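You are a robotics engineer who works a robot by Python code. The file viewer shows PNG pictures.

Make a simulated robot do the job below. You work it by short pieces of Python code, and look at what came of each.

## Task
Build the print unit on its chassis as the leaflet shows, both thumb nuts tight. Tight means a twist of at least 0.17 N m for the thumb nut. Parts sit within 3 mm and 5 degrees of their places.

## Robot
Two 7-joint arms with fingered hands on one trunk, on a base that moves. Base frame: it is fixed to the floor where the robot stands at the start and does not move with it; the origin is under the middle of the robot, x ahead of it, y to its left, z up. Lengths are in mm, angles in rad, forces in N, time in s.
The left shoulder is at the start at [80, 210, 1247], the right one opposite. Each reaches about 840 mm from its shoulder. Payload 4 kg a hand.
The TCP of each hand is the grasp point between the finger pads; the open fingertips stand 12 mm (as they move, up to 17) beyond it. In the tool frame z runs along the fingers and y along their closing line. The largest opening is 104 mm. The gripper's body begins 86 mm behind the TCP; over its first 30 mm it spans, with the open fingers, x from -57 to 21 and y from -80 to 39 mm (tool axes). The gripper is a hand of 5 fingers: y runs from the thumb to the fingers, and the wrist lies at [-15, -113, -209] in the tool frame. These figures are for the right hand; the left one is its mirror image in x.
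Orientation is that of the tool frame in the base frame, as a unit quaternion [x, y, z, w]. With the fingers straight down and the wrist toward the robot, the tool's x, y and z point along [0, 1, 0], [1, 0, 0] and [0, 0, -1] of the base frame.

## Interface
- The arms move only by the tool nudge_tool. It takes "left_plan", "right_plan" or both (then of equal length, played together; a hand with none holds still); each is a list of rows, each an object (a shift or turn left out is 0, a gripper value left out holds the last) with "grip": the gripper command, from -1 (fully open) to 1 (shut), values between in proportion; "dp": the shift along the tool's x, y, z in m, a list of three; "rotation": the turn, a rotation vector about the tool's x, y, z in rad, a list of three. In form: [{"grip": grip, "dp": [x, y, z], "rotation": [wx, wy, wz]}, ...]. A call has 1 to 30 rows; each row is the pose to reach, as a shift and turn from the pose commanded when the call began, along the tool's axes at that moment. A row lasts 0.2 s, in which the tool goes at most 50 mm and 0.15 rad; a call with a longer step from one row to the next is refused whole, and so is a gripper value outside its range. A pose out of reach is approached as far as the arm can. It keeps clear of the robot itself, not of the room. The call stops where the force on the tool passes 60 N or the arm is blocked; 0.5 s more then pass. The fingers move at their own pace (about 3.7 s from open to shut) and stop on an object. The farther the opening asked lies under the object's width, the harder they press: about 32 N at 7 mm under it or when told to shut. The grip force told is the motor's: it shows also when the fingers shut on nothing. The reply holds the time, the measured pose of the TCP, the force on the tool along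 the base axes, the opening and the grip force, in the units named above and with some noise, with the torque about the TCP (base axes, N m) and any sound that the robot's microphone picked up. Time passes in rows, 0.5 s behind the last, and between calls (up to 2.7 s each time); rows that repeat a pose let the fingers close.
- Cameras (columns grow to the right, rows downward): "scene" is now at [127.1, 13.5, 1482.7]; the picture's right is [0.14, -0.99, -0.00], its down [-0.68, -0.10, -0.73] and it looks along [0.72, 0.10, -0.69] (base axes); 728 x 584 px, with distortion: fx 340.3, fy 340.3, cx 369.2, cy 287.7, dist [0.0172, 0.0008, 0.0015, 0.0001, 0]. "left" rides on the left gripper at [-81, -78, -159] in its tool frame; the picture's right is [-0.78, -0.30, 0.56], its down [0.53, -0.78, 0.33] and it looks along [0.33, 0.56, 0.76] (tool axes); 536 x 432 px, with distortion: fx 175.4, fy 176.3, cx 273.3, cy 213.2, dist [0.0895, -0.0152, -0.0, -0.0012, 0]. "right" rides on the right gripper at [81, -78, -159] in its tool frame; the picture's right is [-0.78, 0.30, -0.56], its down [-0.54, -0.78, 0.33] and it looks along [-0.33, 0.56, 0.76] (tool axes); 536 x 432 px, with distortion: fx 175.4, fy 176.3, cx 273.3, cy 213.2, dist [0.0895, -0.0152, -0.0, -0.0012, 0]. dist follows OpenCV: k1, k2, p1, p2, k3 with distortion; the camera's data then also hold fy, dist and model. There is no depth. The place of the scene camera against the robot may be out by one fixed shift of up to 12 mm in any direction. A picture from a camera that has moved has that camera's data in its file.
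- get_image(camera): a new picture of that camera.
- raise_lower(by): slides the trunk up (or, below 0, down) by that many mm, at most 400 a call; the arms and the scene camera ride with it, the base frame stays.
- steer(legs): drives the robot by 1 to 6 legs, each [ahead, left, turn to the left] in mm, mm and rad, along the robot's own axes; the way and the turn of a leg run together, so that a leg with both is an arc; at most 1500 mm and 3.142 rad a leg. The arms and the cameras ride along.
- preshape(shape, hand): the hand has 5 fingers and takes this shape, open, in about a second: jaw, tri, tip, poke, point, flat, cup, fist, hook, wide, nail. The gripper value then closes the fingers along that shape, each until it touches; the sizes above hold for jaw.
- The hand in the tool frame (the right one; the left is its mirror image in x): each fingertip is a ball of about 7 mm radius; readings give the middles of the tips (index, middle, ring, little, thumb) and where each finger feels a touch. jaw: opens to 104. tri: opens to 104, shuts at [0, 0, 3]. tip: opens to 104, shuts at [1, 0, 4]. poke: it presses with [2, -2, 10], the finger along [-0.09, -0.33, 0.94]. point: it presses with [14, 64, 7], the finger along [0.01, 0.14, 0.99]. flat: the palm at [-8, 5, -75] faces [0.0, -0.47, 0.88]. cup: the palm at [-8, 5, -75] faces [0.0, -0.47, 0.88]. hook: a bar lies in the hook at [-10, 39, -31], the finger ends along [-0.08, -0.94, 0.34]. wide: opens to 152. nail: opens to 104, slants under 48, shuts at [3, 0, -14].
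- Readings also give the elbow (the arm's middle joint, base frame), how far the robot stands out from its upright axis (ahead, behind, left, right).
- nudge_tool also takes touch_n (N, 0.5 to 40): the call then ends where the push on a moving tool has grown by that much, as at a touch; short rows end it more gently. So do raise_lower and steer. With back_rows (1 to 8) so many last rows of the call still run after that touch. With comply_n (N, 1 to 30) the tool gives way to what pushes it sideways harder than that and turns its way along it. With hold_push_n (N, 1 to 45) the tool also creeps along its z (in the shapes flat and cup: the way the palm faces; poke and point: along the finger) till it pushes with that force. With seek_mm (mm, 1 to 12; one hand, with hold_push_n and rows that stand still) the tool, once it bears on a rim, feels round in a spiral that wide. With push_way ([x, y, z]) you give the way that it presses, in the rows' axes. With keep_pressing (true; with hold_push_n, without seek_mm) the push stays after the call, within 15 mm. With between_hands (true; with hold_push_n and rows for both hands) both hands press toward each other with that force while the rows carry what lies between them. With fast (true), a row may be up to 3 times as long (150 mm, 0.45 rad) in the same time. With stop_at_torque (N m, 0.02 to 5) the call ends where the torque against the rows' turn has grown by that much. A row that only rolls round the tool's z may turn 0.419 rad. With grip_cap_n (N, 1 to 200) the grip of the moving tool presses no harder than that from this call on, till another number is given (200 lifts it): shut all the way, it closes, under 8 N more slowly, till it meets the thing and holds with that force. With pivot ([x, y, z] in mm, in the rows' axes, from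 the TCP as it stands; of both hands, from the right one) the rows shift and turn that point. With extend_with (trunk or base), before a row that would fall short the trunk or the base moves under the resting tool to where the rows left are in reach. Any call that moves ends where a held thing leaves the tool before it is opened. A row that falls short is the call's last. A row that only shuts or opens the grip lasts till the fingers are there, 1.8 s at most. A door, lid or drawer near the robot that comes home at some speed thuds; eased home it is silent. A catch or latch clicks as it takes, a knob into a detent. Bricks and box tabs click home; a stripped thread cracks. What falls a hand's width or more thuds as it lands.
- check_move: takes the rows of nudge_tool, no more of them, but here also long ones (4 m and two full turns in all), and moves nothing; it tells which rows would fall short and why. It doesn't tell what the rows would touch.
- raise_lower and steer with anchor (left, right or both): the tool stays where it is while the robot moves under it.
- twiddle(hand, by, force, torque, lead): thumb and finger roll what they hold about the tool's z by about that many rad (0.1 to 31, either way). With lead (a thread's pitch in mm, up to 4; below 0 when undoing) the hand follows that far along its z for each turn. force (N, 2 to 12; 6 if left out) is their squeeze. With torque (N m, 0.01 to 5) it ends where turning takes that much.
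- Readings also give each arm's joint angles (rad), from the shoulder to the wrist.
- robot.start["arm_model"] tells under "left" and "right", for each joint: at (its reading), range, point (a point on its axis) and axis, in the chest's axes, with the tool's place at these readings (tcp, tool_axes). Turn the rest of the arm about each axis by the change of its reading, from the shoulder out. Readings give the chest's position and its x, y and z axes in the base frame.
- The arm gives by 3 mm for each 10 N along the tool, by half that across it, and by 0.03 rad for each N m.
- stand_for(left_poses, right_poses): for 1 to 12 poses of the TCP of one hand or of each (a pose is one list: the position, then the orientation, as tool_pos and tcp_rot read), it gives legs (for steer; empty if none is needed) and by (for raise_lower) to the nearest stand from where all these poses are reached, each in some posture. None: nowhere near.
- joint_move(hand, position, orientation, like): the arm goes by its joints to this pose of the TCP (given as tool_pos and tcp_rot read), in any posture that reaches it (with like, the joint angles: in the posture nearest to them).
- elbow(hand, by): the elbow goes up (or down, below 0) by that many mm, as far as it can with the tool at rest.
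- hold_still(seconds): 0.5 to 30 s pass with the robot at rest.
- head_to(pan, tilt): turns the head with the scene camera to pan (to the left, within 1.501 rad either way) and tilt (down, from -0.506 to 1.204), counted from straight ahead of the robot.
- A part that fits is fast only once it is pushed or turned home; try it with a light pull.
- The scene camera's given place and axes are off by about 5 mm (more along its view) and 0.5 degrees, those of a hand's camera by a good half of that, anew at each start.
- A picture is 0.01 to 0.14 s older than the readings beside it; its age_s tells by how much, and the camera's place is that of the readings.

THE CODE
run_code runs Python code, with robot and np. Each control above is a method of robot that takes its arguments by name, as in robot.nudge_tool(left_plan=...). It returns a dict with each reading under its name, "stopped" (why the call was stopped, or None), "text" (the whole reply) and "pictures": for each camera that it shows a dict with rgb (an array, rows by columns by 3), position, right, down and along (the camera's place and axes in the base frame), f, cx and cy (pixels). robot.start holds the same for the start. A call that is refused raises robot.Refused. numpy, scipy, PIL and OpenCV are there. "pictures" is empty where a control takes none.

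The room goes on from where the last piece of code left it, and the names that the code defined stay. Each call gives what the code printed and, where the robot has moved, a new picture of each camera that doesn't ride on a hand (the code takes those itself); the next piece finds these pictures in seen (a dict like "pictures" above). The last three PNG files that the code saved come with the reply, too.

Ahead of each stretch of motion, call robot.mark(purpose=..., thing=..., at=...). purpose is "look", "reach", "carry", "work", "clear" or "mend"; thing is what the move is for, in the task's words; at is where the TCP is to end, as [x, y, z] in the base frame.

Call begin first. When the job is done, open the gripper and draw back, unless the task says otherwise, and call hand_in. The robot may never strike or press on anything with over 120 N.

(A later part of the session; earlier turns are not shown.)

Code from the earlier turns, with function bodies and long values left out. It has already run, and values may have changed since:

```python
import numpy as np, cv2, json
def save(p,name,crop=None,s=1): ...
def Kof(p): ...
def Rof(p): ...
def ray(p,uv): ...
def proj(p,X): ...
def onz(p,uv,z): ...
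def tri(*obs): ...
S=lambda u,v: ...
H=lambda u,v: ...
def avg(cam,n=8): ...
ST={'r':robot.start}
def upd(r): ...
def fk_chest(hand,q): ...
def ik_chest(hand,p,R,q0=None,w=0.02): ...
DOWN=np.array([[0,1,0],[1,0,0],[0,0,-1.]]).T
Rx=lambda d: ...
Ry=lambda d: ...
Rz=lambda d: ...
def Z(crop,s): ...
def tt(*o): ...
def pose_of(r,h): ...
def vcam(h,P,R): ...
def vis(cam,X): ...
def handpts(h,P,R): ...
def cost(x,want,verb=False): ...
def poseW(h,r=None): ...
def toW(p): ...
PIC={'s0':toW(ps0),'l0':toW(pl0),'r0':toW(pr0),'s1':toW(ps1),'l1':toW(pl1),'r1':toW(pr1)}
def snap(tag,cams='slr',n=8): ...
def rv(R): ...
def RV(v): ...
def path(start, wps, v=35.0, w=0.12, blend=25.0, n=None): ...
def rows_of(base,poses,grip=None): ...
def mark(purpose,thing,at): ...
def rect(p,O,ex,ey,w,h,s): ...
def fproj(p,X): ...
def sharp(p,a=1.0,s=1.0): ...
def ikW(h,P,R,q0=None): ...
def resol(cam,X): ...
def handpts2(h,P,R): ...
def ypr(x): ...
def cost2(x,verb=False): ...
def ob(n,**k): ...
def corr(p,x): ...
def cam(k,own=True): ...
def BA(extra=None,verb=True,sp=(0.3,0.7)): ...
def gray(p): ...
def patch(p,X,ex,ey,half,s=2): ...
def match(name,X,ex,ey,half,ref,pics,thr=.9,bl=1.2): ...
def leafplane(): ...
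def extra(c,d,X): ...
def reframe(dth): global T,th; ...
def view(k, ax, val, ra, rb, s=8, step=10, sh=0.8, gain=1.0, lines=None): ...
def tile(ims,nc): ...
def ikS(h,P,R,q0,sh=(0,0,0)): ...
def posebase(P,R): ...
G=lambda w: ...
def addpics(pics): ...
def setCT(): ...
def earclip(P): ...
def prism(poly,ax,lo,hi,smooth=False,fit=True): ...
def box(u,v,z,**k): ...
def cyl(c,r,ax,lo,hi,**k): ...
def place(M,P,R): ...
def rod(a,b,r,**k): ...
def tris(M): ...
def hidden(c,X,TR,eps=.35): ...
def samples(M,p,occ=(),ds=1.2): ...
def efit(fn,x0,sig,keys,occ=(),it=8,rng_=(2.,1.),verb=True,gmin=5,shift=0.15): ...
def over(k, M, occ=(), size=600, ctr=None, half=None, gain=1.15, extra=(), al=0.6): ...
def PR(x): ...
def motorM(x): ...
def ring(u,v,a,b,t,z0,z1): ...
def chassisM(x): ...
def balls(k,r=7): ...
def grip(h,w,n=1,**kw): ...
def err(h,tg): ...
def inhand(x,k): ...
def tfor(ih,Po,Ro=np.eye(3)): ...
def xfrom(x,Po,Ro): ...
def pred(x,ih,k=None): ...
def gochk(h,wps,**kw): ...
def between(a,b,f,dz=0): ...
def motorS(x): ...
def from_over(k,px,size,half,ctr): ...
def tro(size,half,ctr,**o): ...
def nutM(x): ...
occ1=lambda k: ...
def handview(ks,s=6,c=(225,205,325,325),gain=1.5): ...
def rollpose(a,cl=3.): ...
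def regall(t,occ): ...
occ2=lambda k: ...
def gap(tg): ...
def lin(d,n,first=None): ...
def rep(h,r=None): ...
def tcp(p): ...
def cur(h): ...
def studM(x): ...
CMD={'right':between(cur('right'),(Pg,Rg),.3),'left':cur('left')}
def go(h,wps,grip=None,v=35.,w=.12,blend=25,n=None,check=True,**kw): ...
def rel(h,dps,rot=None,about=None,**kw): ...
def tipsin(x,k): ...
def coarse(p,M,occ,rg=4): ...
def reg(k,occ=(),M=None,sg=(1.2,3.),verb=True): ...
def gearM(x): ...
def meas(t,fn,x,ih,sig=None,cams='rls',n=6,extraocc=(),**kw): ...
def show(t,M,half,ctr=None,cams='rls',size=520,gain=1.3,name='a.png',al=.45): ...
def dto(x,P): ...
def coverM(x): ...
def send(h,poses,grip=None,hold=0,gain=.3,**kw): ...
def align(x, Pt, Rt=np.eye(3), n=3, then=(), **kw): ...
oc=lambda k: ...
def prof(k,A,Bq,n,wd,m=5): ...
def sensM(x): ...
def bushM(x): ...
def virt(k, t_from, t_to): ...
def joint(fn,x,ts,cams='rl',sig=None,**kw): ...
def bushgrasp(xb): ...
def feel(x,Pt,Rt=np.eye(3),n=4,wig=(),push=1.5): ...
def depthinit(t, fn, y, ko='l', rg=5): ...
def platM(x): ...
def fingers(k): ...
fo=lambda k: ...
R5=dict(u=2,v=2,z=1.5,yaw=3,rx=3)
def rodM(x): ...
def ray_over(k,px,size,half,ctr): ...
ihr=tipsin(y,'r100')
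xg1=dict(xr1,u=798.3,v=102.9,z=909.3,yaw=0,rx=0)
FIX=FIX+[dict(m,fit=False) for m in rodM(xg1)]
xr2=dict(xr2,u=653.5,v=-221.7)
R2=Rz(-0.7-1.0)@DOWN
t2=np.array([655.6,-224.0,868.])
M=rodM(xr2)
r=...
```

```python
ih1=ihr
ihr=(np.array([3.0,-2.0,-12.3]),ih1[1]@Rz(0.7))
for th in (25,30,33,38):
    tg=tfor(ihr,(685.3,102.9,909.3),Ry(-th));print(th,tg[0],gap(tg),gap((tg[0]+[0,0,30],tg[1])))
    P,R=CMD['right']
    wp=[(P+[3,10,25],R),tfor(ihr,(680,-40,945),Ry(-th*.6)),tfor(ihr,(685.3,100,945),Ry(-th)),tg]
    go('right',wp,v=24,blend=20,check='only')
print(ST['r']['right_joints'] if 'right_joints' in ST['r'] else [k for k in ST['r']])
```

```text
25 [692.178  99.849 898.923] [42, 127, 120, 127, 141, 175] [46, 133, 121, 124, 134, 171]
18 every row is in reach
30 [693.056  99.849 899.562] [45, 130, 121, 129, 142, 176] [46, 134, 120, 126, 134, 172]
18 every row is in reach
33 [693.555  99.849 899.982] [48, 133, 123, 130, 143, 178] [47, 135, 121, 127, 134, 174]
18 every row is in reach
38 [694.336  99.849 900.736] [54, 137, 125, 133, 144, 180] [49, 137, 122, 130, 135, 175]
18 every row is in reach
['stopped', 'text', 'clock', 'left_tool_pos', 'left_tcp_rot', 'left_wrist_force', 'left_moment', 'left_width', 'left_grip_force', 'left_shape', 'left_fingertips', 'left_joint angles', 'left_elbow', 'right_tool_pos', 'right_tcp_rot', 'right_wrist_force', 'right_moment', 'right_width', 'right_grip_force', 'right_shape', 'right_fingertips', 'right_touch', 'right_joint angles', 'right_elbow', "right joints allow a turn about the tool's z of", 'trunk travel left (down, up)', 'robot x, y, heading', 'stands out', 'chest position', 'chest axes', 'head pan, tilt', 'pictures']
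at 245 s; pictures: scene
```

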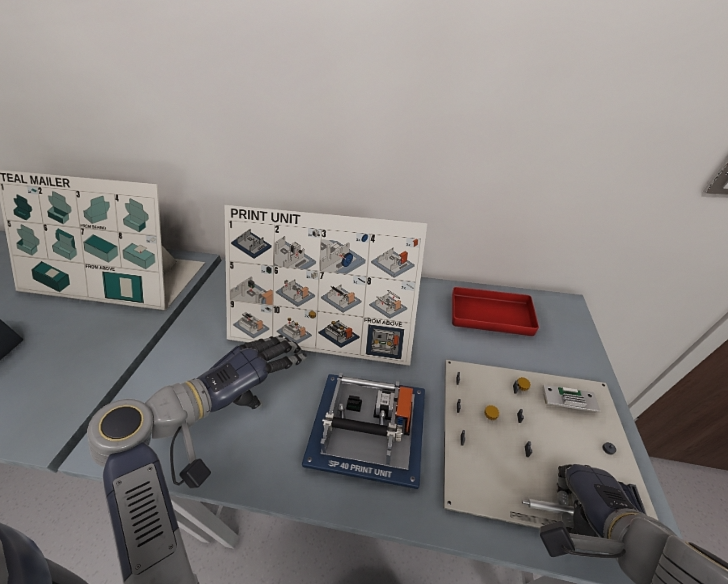

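```python
th=33
P,R=CMD['right']
wp=[(P+[3,10,25],R),tfor(ihr,(680,-50,945),Ry(-th*.55)),tfor(ihr,(685.3,100,946),Ry(-th)),tfor(ihr,(685.3,102.9,925),Ry(-th))]
r=go('right',wp,v=24,blend=18);print(r['right_fingertips'])
ihr=(ihr[0],ihr[1]@Ry(th))
y=meas('107',rodM,xr2,ihr,R5,cams='rls',rng_=(2.5,1.5))
show('107',rodM(y),70,cams='rls',size=750,al=.35)
```

```text
right t 249.1 P [692.9  99.8 913. ] F [ 0.5  0.2 -0.6]  M [ 0.01 -0.01 -0.01] w 6.7 gf 6.0 Fl 0.9
   | right_touch: [[3.5, 4.0, -13.7], -, -, -, [3.4, -6.3, -13.9]]
   at [693.23  99.71 913.72] err [-0.32 -0.14 -1.97] [-0.2 -0.1  0.4]
[[3.6, 9.3, -13.6], [-7.8, -3.1, -58.3], [-24.7, -3.8, -65.3], [-37.1, -6.4, -70.3], [3.3, -12.4, -15.0]]
reg r107 [ 0.42  0.25 -0.85]; reg l107 [-0.72  0.96 -1.39]; reg s107 [ 0.13 -0.03 -0.64]; pred u=685.73 v=102.83 z=922.90 yaw=0.37 rx=-0.16 ry=-0.11
u=684.67(0.17) v=102.18(0.18) z=923.80(0.17) yaw=0.35(0.12) rx=0.04(0.14)
at 249 s; pictures: scene
```

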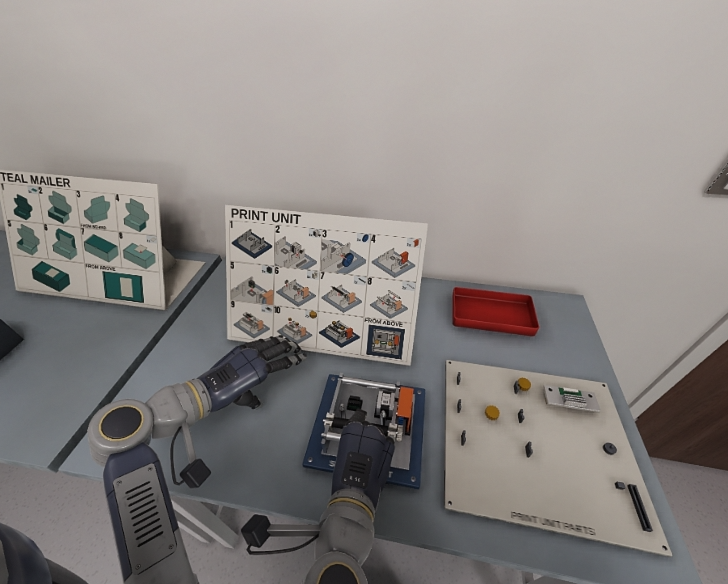

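View /workdir/runs/start0/a.png

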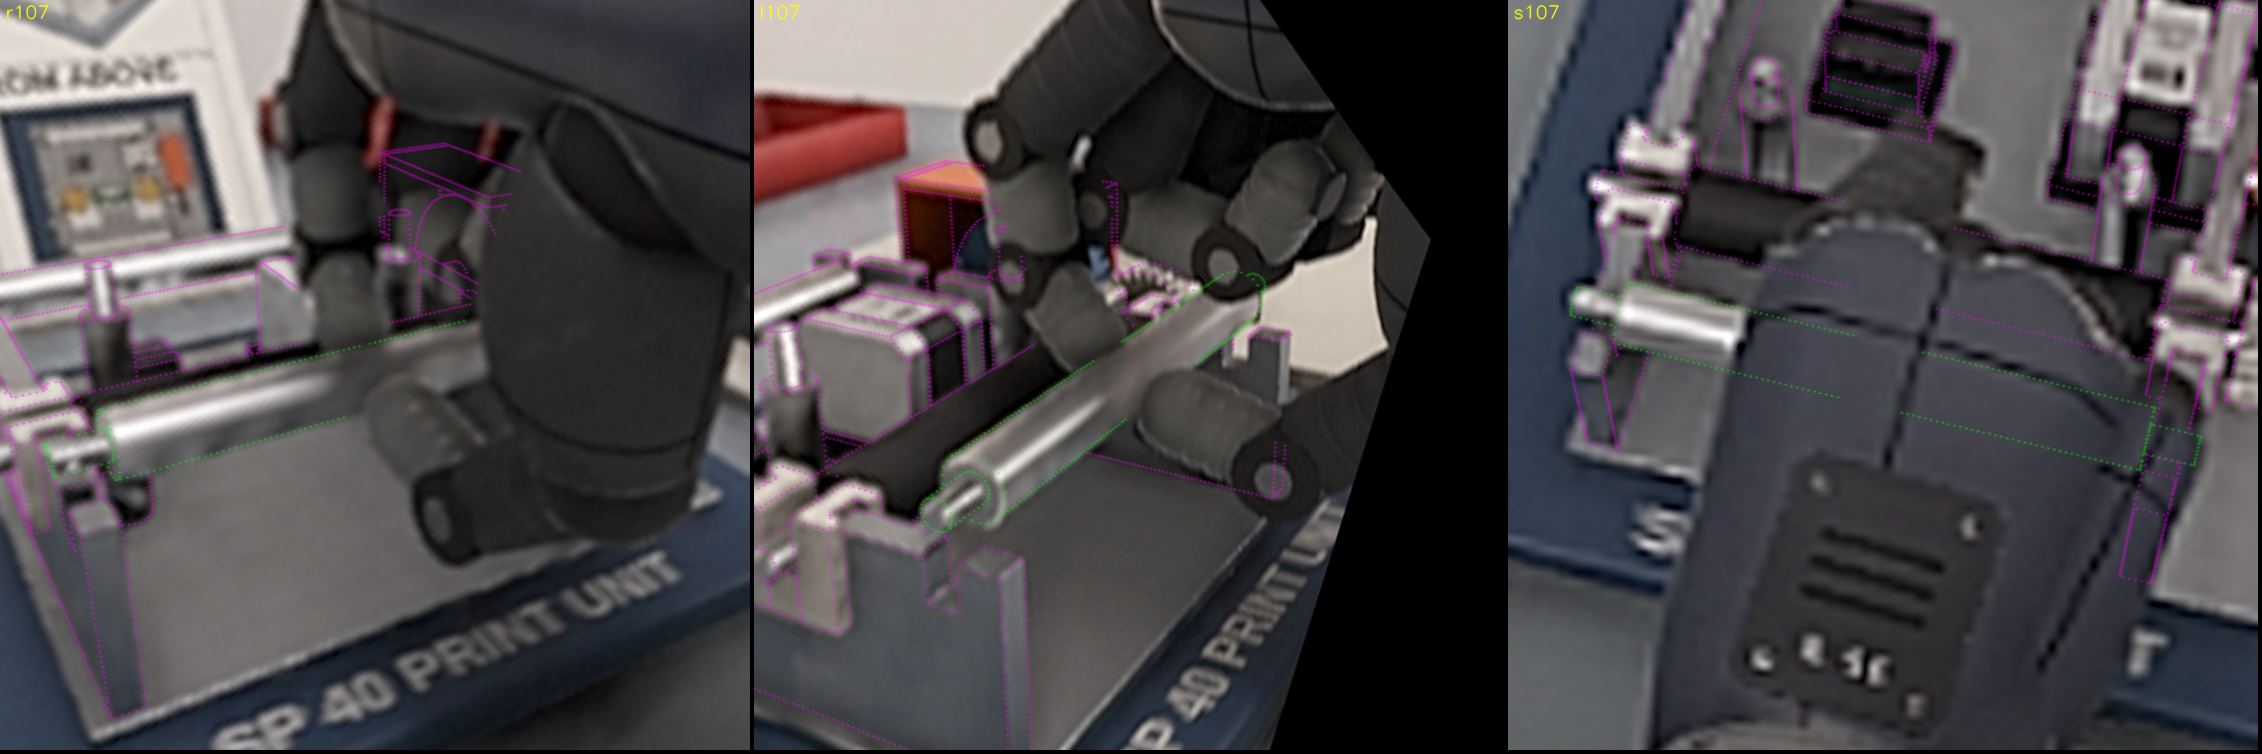

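```python
yr=y;ihr=tipsin(y,'r107')
r=align(yr,(685.25,102.85,921),n=2,then=[(0,0,-1.5),(0,0,-3),(0,0,-4.5),(0,0,-6)],touch_n=2)
y=meas('108',rodM,xr2,ihr,R5,cams='rl',rng_=(2,1.2))
save(tile([over(k,rodM(y),occ=fo,extra=FIX,size=800,half=h,ctr=c,gain=1.3,al=.35) for h,c in((65,None),) for k in('r108','l108')],2),'a.png')
```

```text
tips in part [9.8 0.7 6.4] [-9.1  1.4 -4.3] mid [0.4 1.1 1. ]
right t 250.7 P [694.3 102.2 905.2] F [-1.  -0.5  0.4]  M [ 0.03 -0.04  0.02] w 6.7 gf 5.9 Fl 0.7
   | right_touch: [[3.8, 3.9, -12.5], -, -, -, [3.2, -7.7, -13.3]]
   at [694.82 101.76 904.74] err [ 0.81  1.35 -1.54] [-0.2 -0.1  0.1]
reg r108 [ 0.42 -0.35 -0.09]; reg l108 [-0.76  0.94 -1.73]; pred u=686.41 v=103.43 z=914.41 yaw=-0.13 rx=-0.11 ry=-0.01
u=684.37(0.22) v=103.26(0.23) z=915.73(0.19) yaw=-2.99(0.16) rx=0.37(0.13)
at 251 s; pictures: scene, a.png
```

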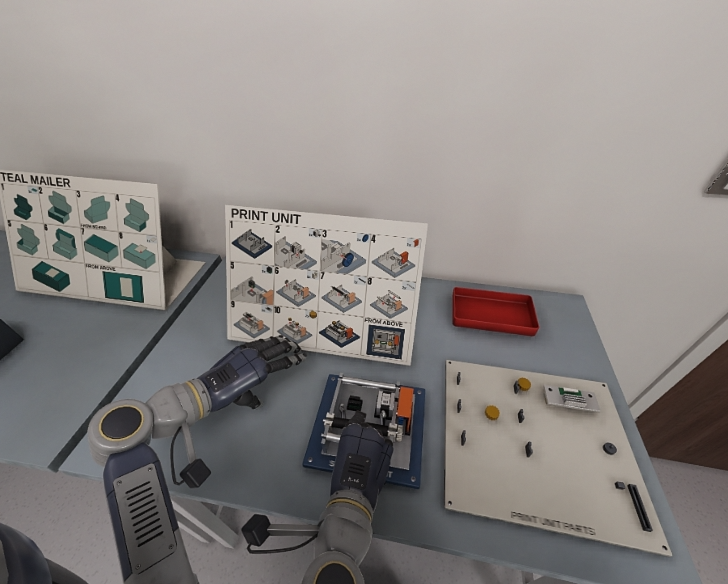

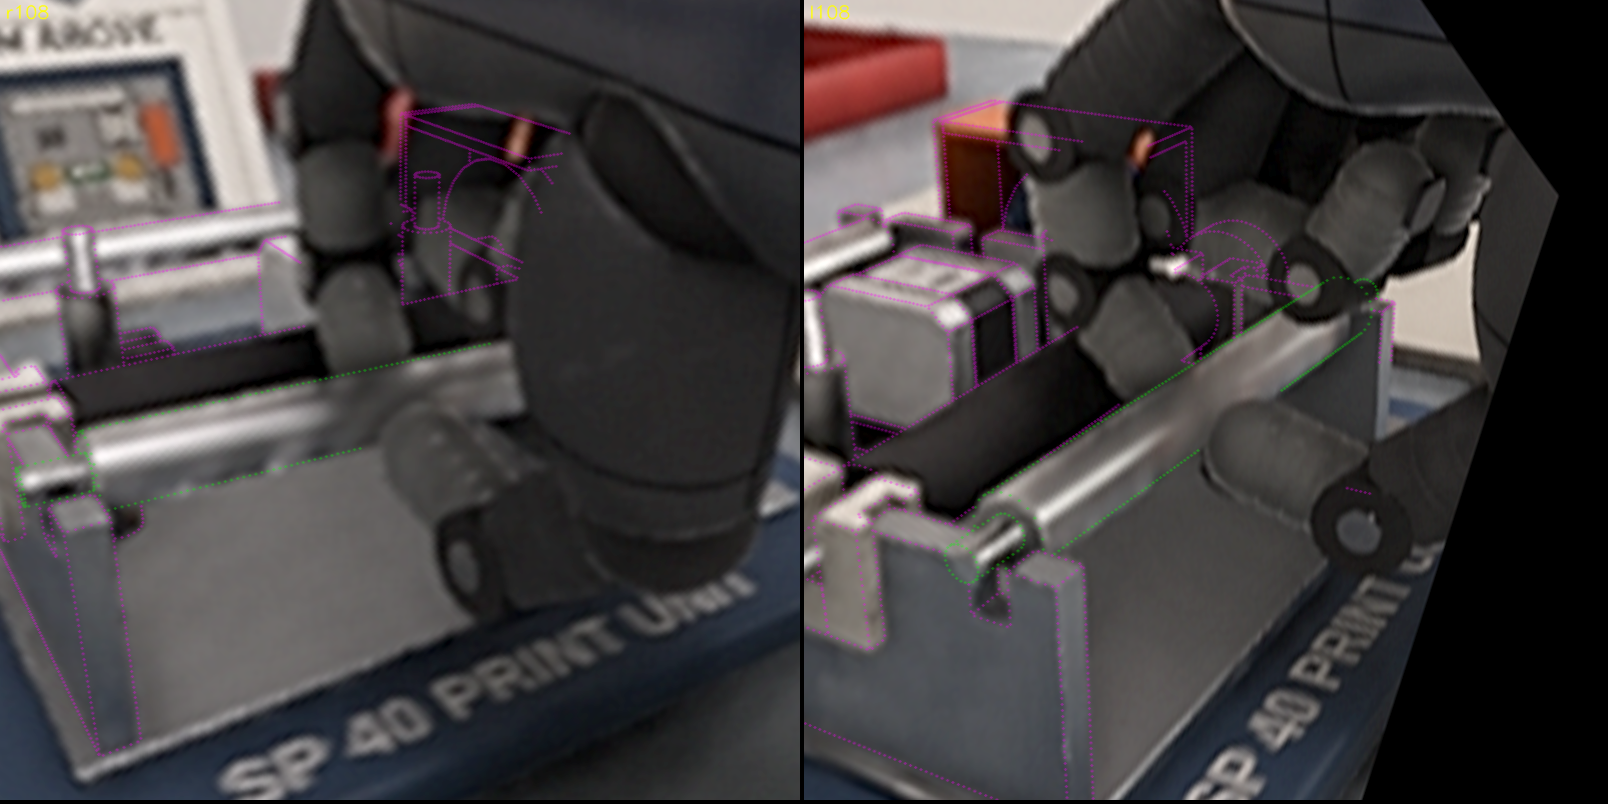

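```python
y=dict(yr,u=685.8,v=103.4,z=914.6,yaw=0,rx=0)
save(tile([over(k,rodM(y),occ=fo,extra=FIX,size=700,half=h,ctr=c,gain=1.4,al=.35) for k,h,c in(('r108',25,(685,150,913)),('l108',20,(685,150,913)),('l108',25,(685,60,913)))],3),'a.png')
save(handview(['r107','r108'],s=6,c=(190,195,320,325)),'b.png')
```

```text
at 251 s; pictures: b.png
```

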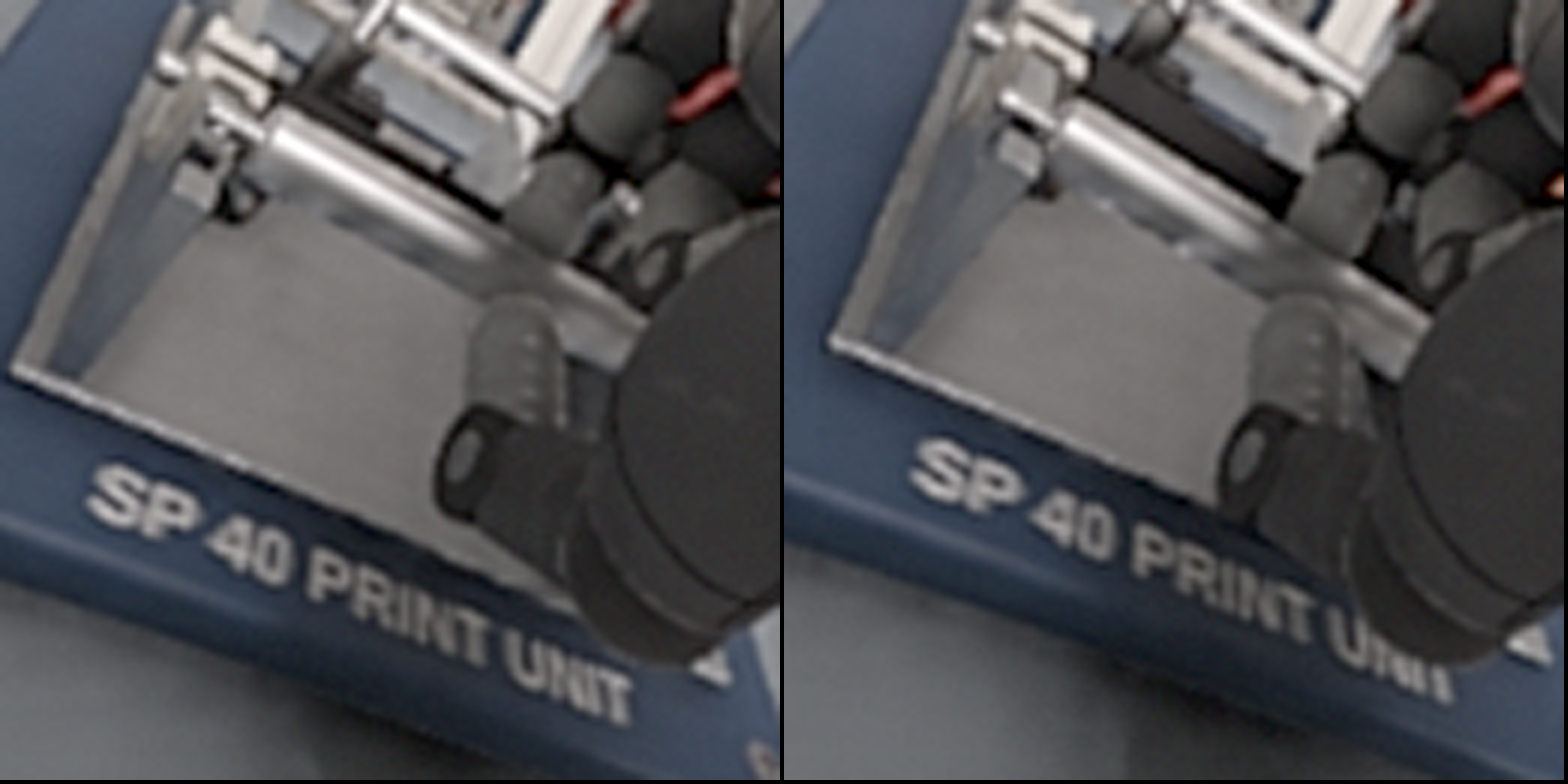

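View /workdir/runs/start0/a.png

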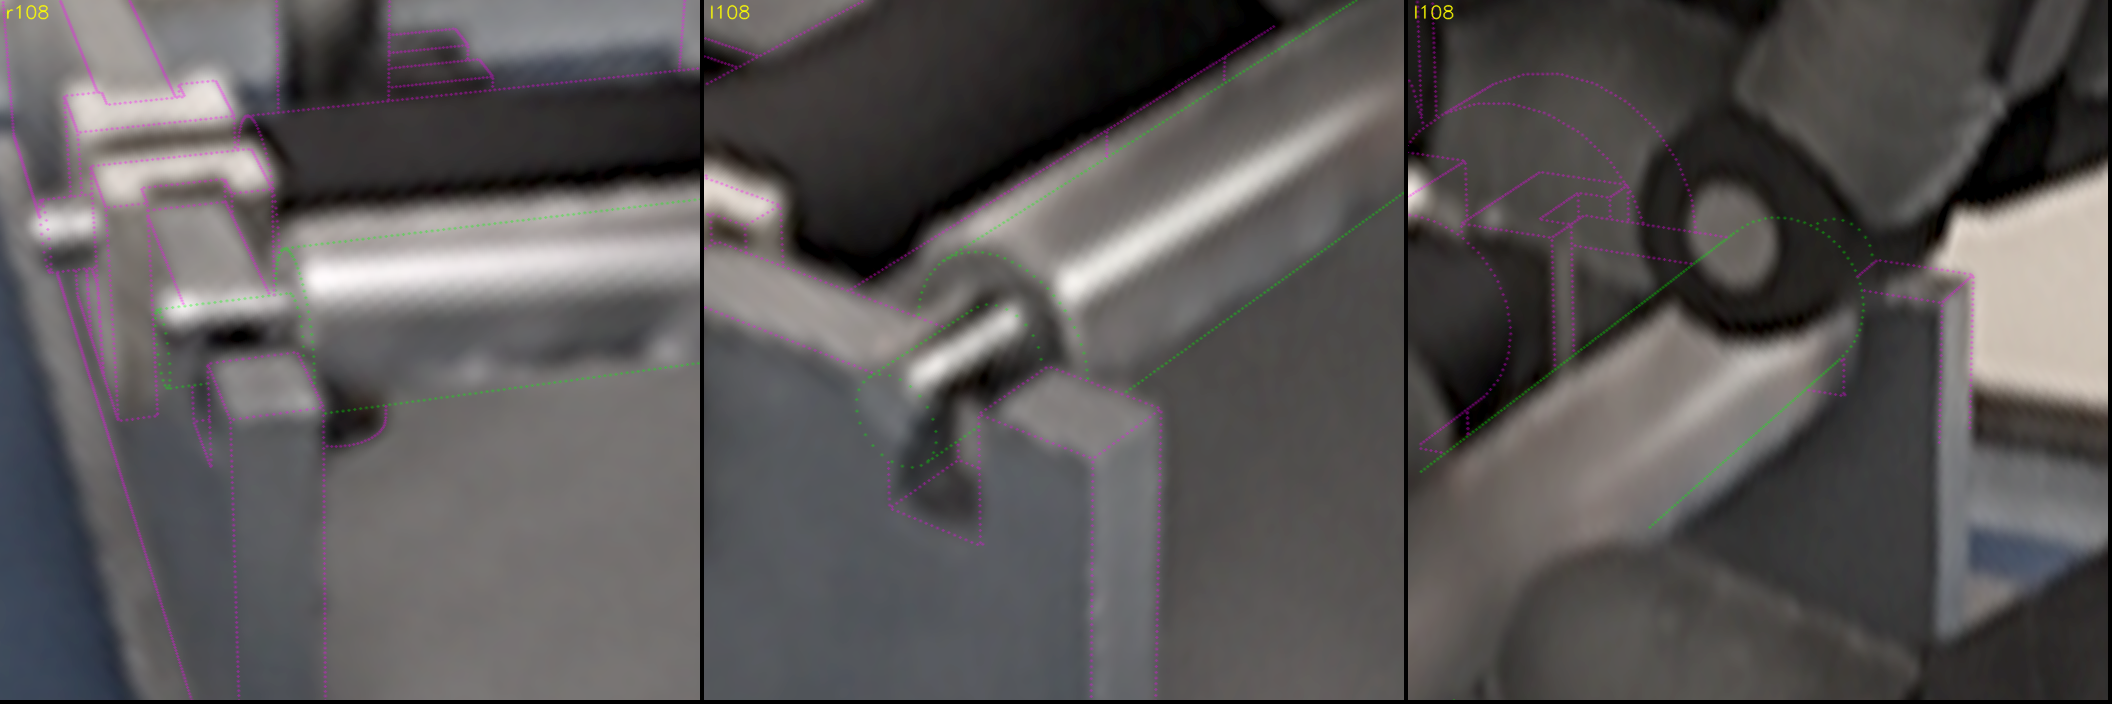

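```python
r=rel('right',[(-.9,-.4,0),(-1.4,-.7,-.6),(-1.4,-.7,-1.8),(-1.3,-.7,-3),(-1.3,-.7,-4.2),(-1.3,-.7,-5.2),(-1.3,-.7,-6),(-1.3,-.7,-6.7)],touch_n=2)
y=meas('109',rodM,xr2,ihr,R5,cams='rl',rng_=(1.5,1.0))
xg2=dict(xg1,u=685.3)
save(tile([over(k,rodM(xg2),occ=fo,extra=FIX,size=600,half=h,ctr=c,gain=1.4,al=.35) for k,h,c in(('r109',25,(685,150,913)),('l109',20,(685,150,913)),('l109',25,(685,60,913)))],3),'a.png')
```

```text
right t 252.0 P [692.8 101.2 903.5] F [ 0.9 -0.5 -0.6]  M [ 0.02 -0.03  0.03] w 6.3 gf 6.2 Fl 0.6
   | right_touch: [[4.0, 5.5, -12.5], -, -, -, [3.3, -7.0, -12.7]]
   | stopped in row 4 (right hand): the force on the tool changed by as much as was asked; the commanded pose now lies on the row's line, as far along as the tool got
   at [692.79 101.25 904.09] err [-0.16  1.14  4.98] [-0.  -0.1  0.1]
reg r109 [ 0.15 -0.65 -0.82]; reg l109 [-0.66  0.97 -1.65]; pred u=683.63 v=103.12 z=913.99 yaw=-0.09 rx=0.05 ry=-0.19
u=682.79(0.22) v=103.20(0.24) z=914.73(0.20) yaw=-0.07(0.17) rx=0.17(0.15)
at 252 s; pictures: scene, a.png
```

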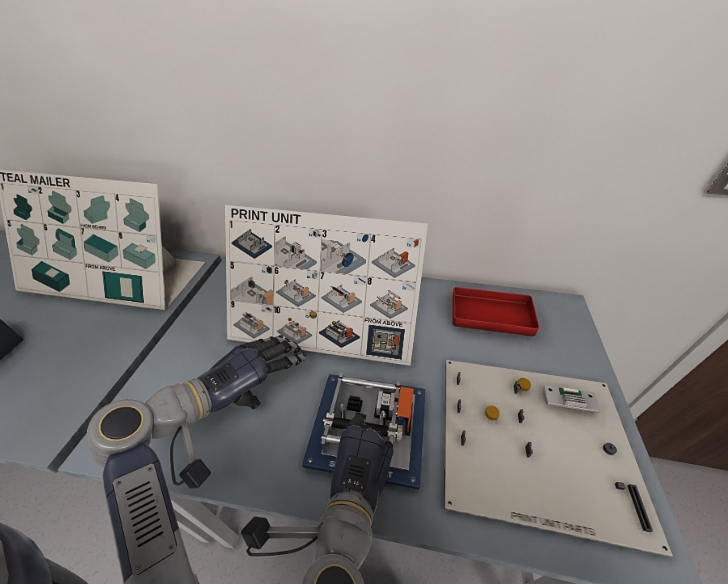

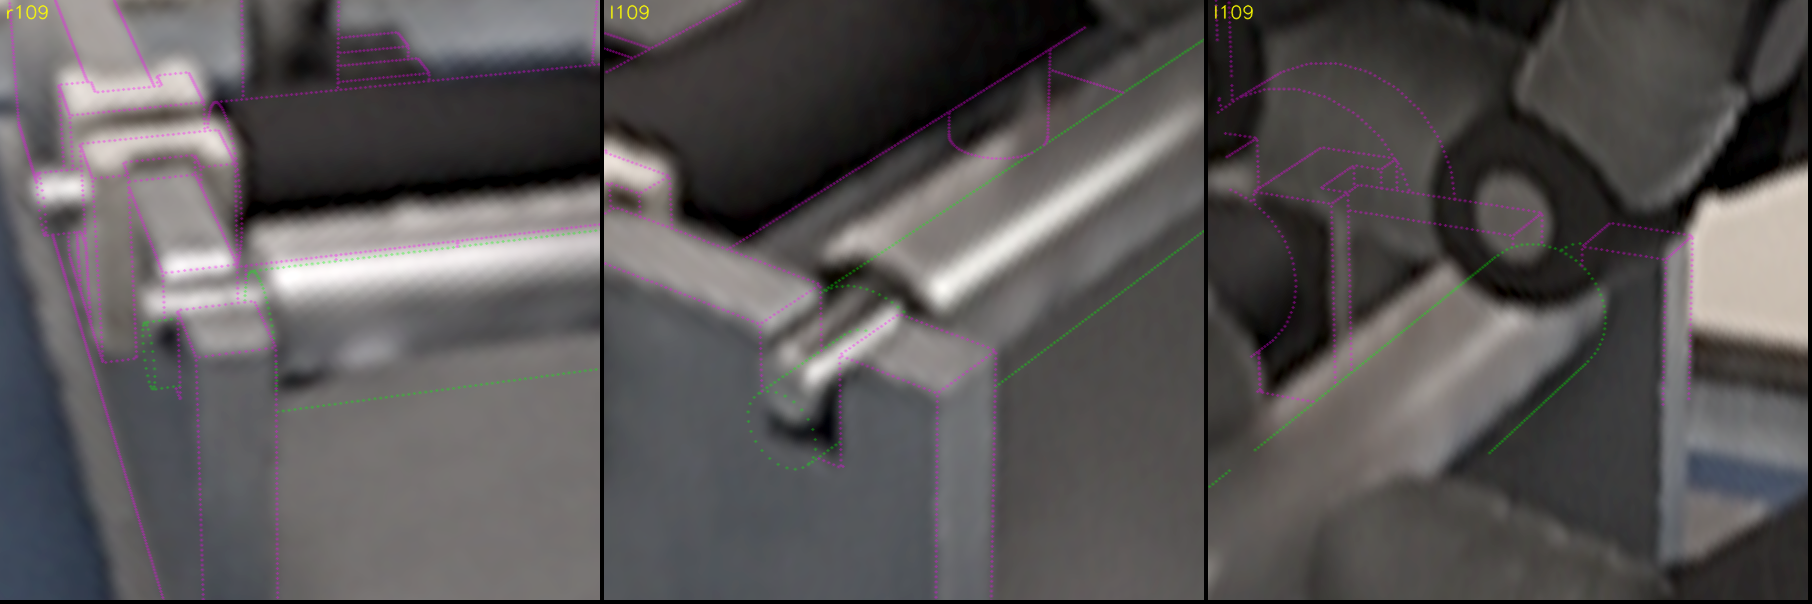

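```python
r=rel('right',[(.5,-.1,-.8),(.7,-.2,-2),(.7,-.2,-3.2),(.7,-.2,-4.2),(.7,-.2,-5),(.7,-.2,-5.7)],touch_n=3)
y=meas('110',rodM,xr2,ihr,R5,cams='rl',rng_=(1.5,1.0))
save(tile([over(k,rodM(xg2),occ=fo,extra=FIX,size=600,half=h,ctr=c,gain=1.4,al=.35) for k,h,c in(('r110',25,(685,150,913)),('l110',20,(685,150,913)),('l110',25,(685,60,913)))],3),'a.png')
```

```text
right t 254.0 P [692.8 100.  900.7] F [0.6 0.6 1. ]  M [ 0.    0.01 -0.01] w 6.5 gf 6.3 Fl 0.6
   | right_touch: [[2.6, 5.2, -12.2], -, -, -, [3.0, -6.9, -13.9]]
   | stopped in row 6 (right hand): the force on the tool changed by as much as was asked; the commanded pose now lies on the row's line, as far along as the tool got
   at [692.97 100.35 900.78] err [-0.52 -0.71  2.39] [0.1 0.  0. ]
reg r110 [ 0.03 -1.08 -1.3 ]; reg l110 [-0.7   0.93 -1.68]; pred u=683.83 v=102.00 z=909.84 yaw=-0.16 rx=0.11 ry=0.01
u=683.85(0.28) v=102.09(0.24) z=910.57(0.26) yaw=-0.77(0.26) rx=-0.68(0.25)
at 254 s; pictures: scene, a.png
```

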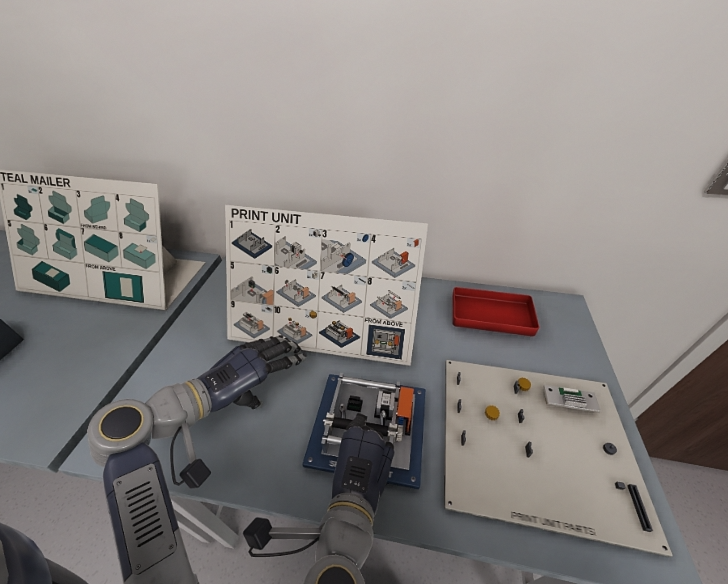

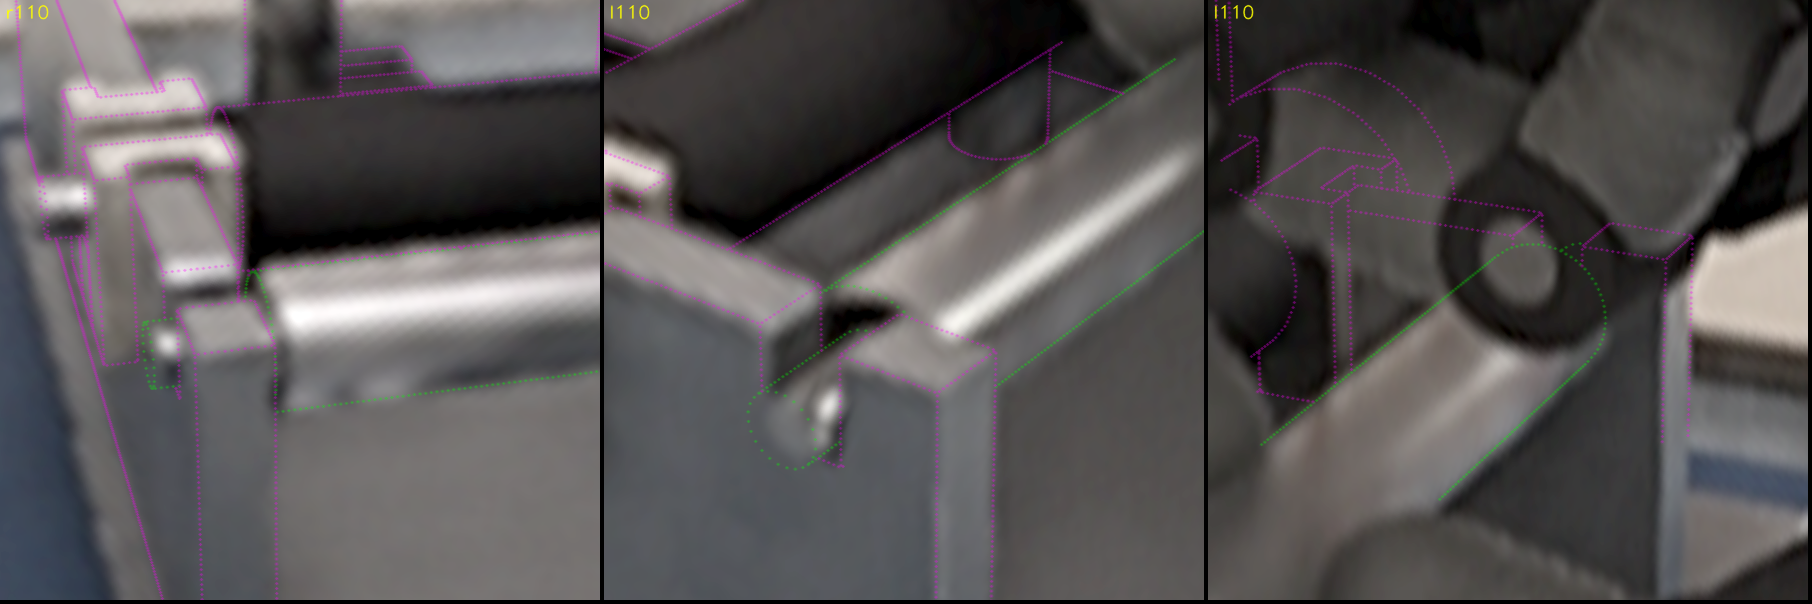

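```python
c=np.array([853,-281,880.])
ks=[]
for k in PIC:
    p=cam(k);uv=fproj(p,c[None])[0];h,w=p['rgb'].shape[:2];d=c-p['position']
    if d@p['along']>0 and 10<uv[0]<w-10 and 10<uv[1]<h-10 and k[0]!='s': ks.append((round(np.linalg.norm(d)),k,(-d).round()))
ks.sort(key=lambda t:t[0]);print(ks[:40])
sel=[k for _,k,_ in ks[:12]]
save(tile([over(k,[],ctr=c,half=60,size=560) for k in sel],4),'a.png')
```

```text
[(142, 'r9', array([ 58., -21., 128.])), (142, 'r10', array([ 58., -21., 129.])), (182, 'r11', array([ 56., -22., 172.])), (185, 'r27', array([-97., 125.,  95.])), (185, 'r28', array([-98., 126.,  95.])), (188, 'r8', array([ 58., -19., 178.])), (190, 'r71', array([ -37., -127.,  136.])), (196, 'r26', array([-94., 124., 119.])), (197, 'r29', array([-99., 128., 112.])), (206, 'r70', array([ -39., -128.,  156.])), (220, 'r58', array([-115., -128.,  137.])), (235, 'r57', array([-117., -132.,  156.])), (279, 'r7', array([-124.,    3.,  250.])), (282, 'r20', array([-184.,  188.,  102.])), (292, 'r97', array([-229.,  118.,  138.])), (293, 'r96', array([-230.,  118.,  137.])), (296, 'r95', array([-230.,  118.,  145.])), (299, 'r98', array([-229.,  118.,  151.])), (315, 'r94', array([-231.,  119.,  178.])), (316, 'r89', array([-246.,  121.,  157.])), (316, 'r90', array([-246.,  121.,  157.])), (316, 'r92', array([-246.,  122.,  157.])), (316, 'r93', array([-231.,  119.,  179.])), (325, 'r91', array([-247.,  124.,  172.])), (327, 'r88', array([-248.,  119.,  177.])), (335, 'r39', array([-248.,  -25.,  224.])), (338, 'r21', array([-187.,  250.,  129.])), (338, 'r105', array([-275.,  140.,  140.])), (343, 'r40', array([-247.,  -24.,  236.])), (343, 'r82', array([-191.,  229.,  170.])), (344, 'r38', array([-246.,  -27.,  239.])), (344, 'r104', array([-275.,  141.,  153.])), (344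, 'r106', array([-274.,  140.,  155.])), (354, 'r83', array([-192.,  228.,  192.])), (355, 'r81', array([-193.,  228.,  192.])), (367, 'r52', array([-244.,  209.,  177.])), (372, 'r99', array([-163.,  249.,  223.])), (374, 'r51', array([-242.,  208.,  195.])), (441, 'r48', array([-171.,  337.,  227.])), (441, 'r49', array([-172.,  338.,  225.]))]
at 254 s; pictures: none, as the robot has not moved
```

View /workdir/runs/start0/a.png

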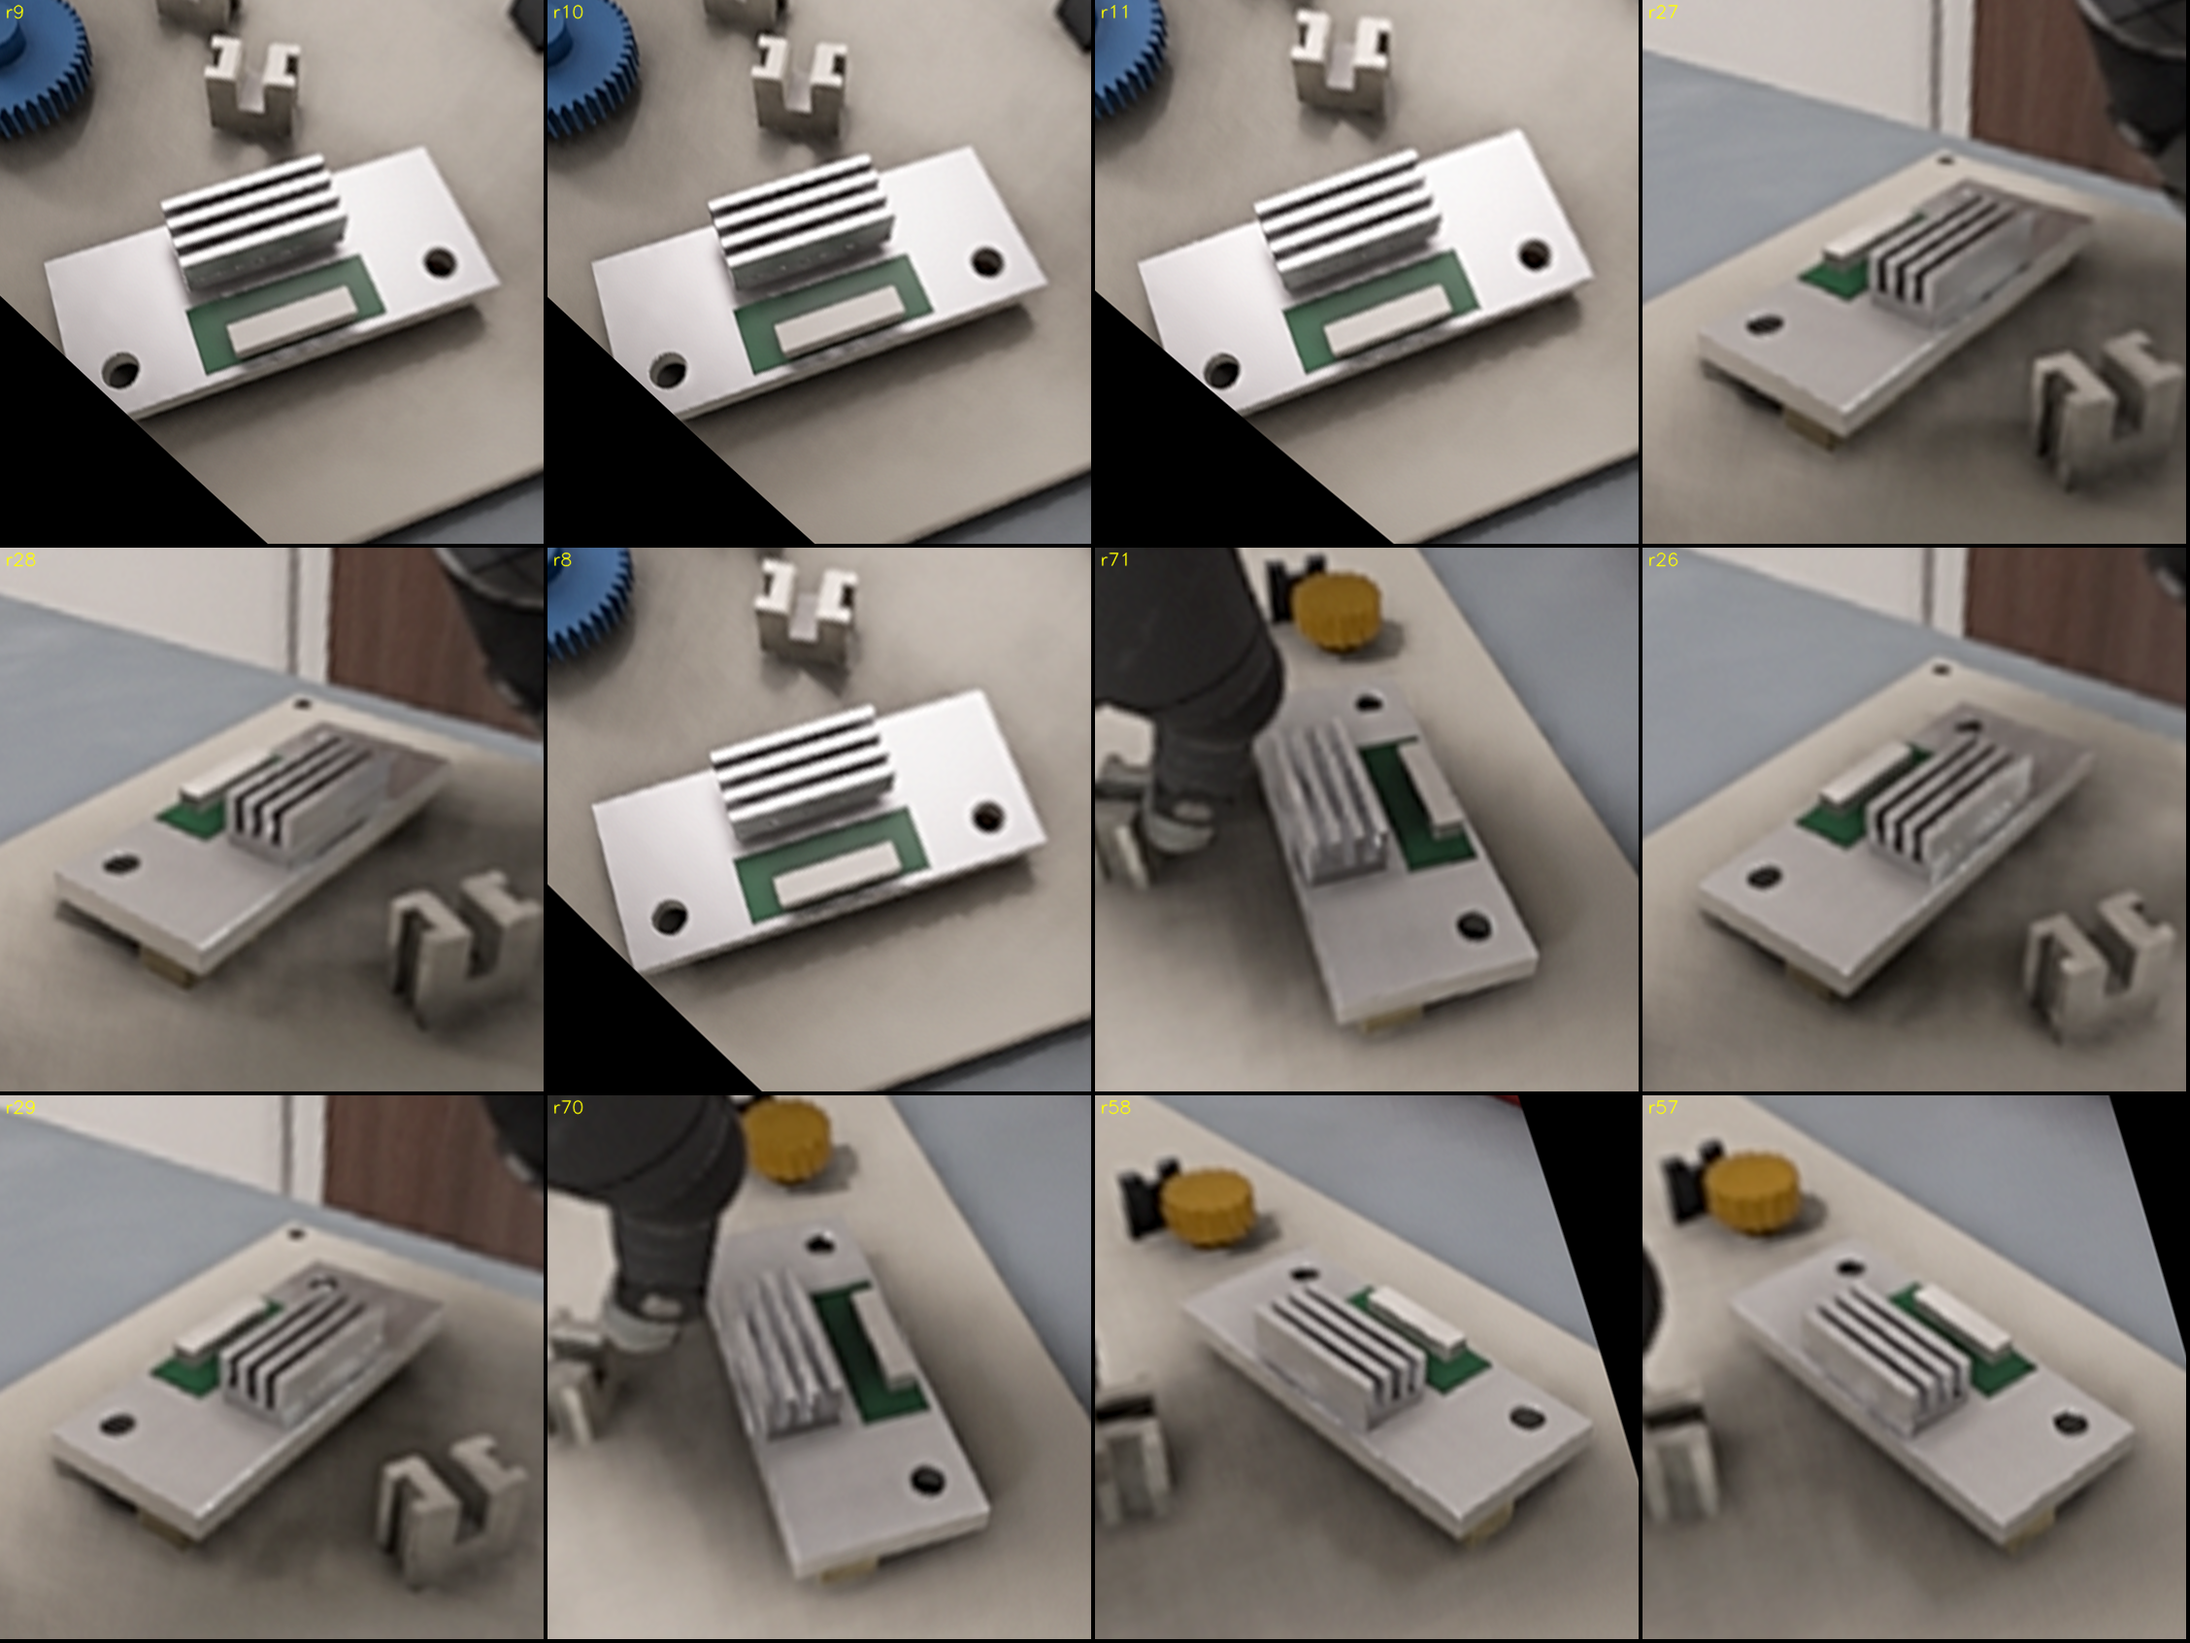

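```python
save(tile([view(k,'z',881.4,(-335,-228),(822,884),s=8,step=5) for k in ['r8','r27','r71','r58']],2),'a.png')
```

```text
at 254 s; pictures: a.png
```

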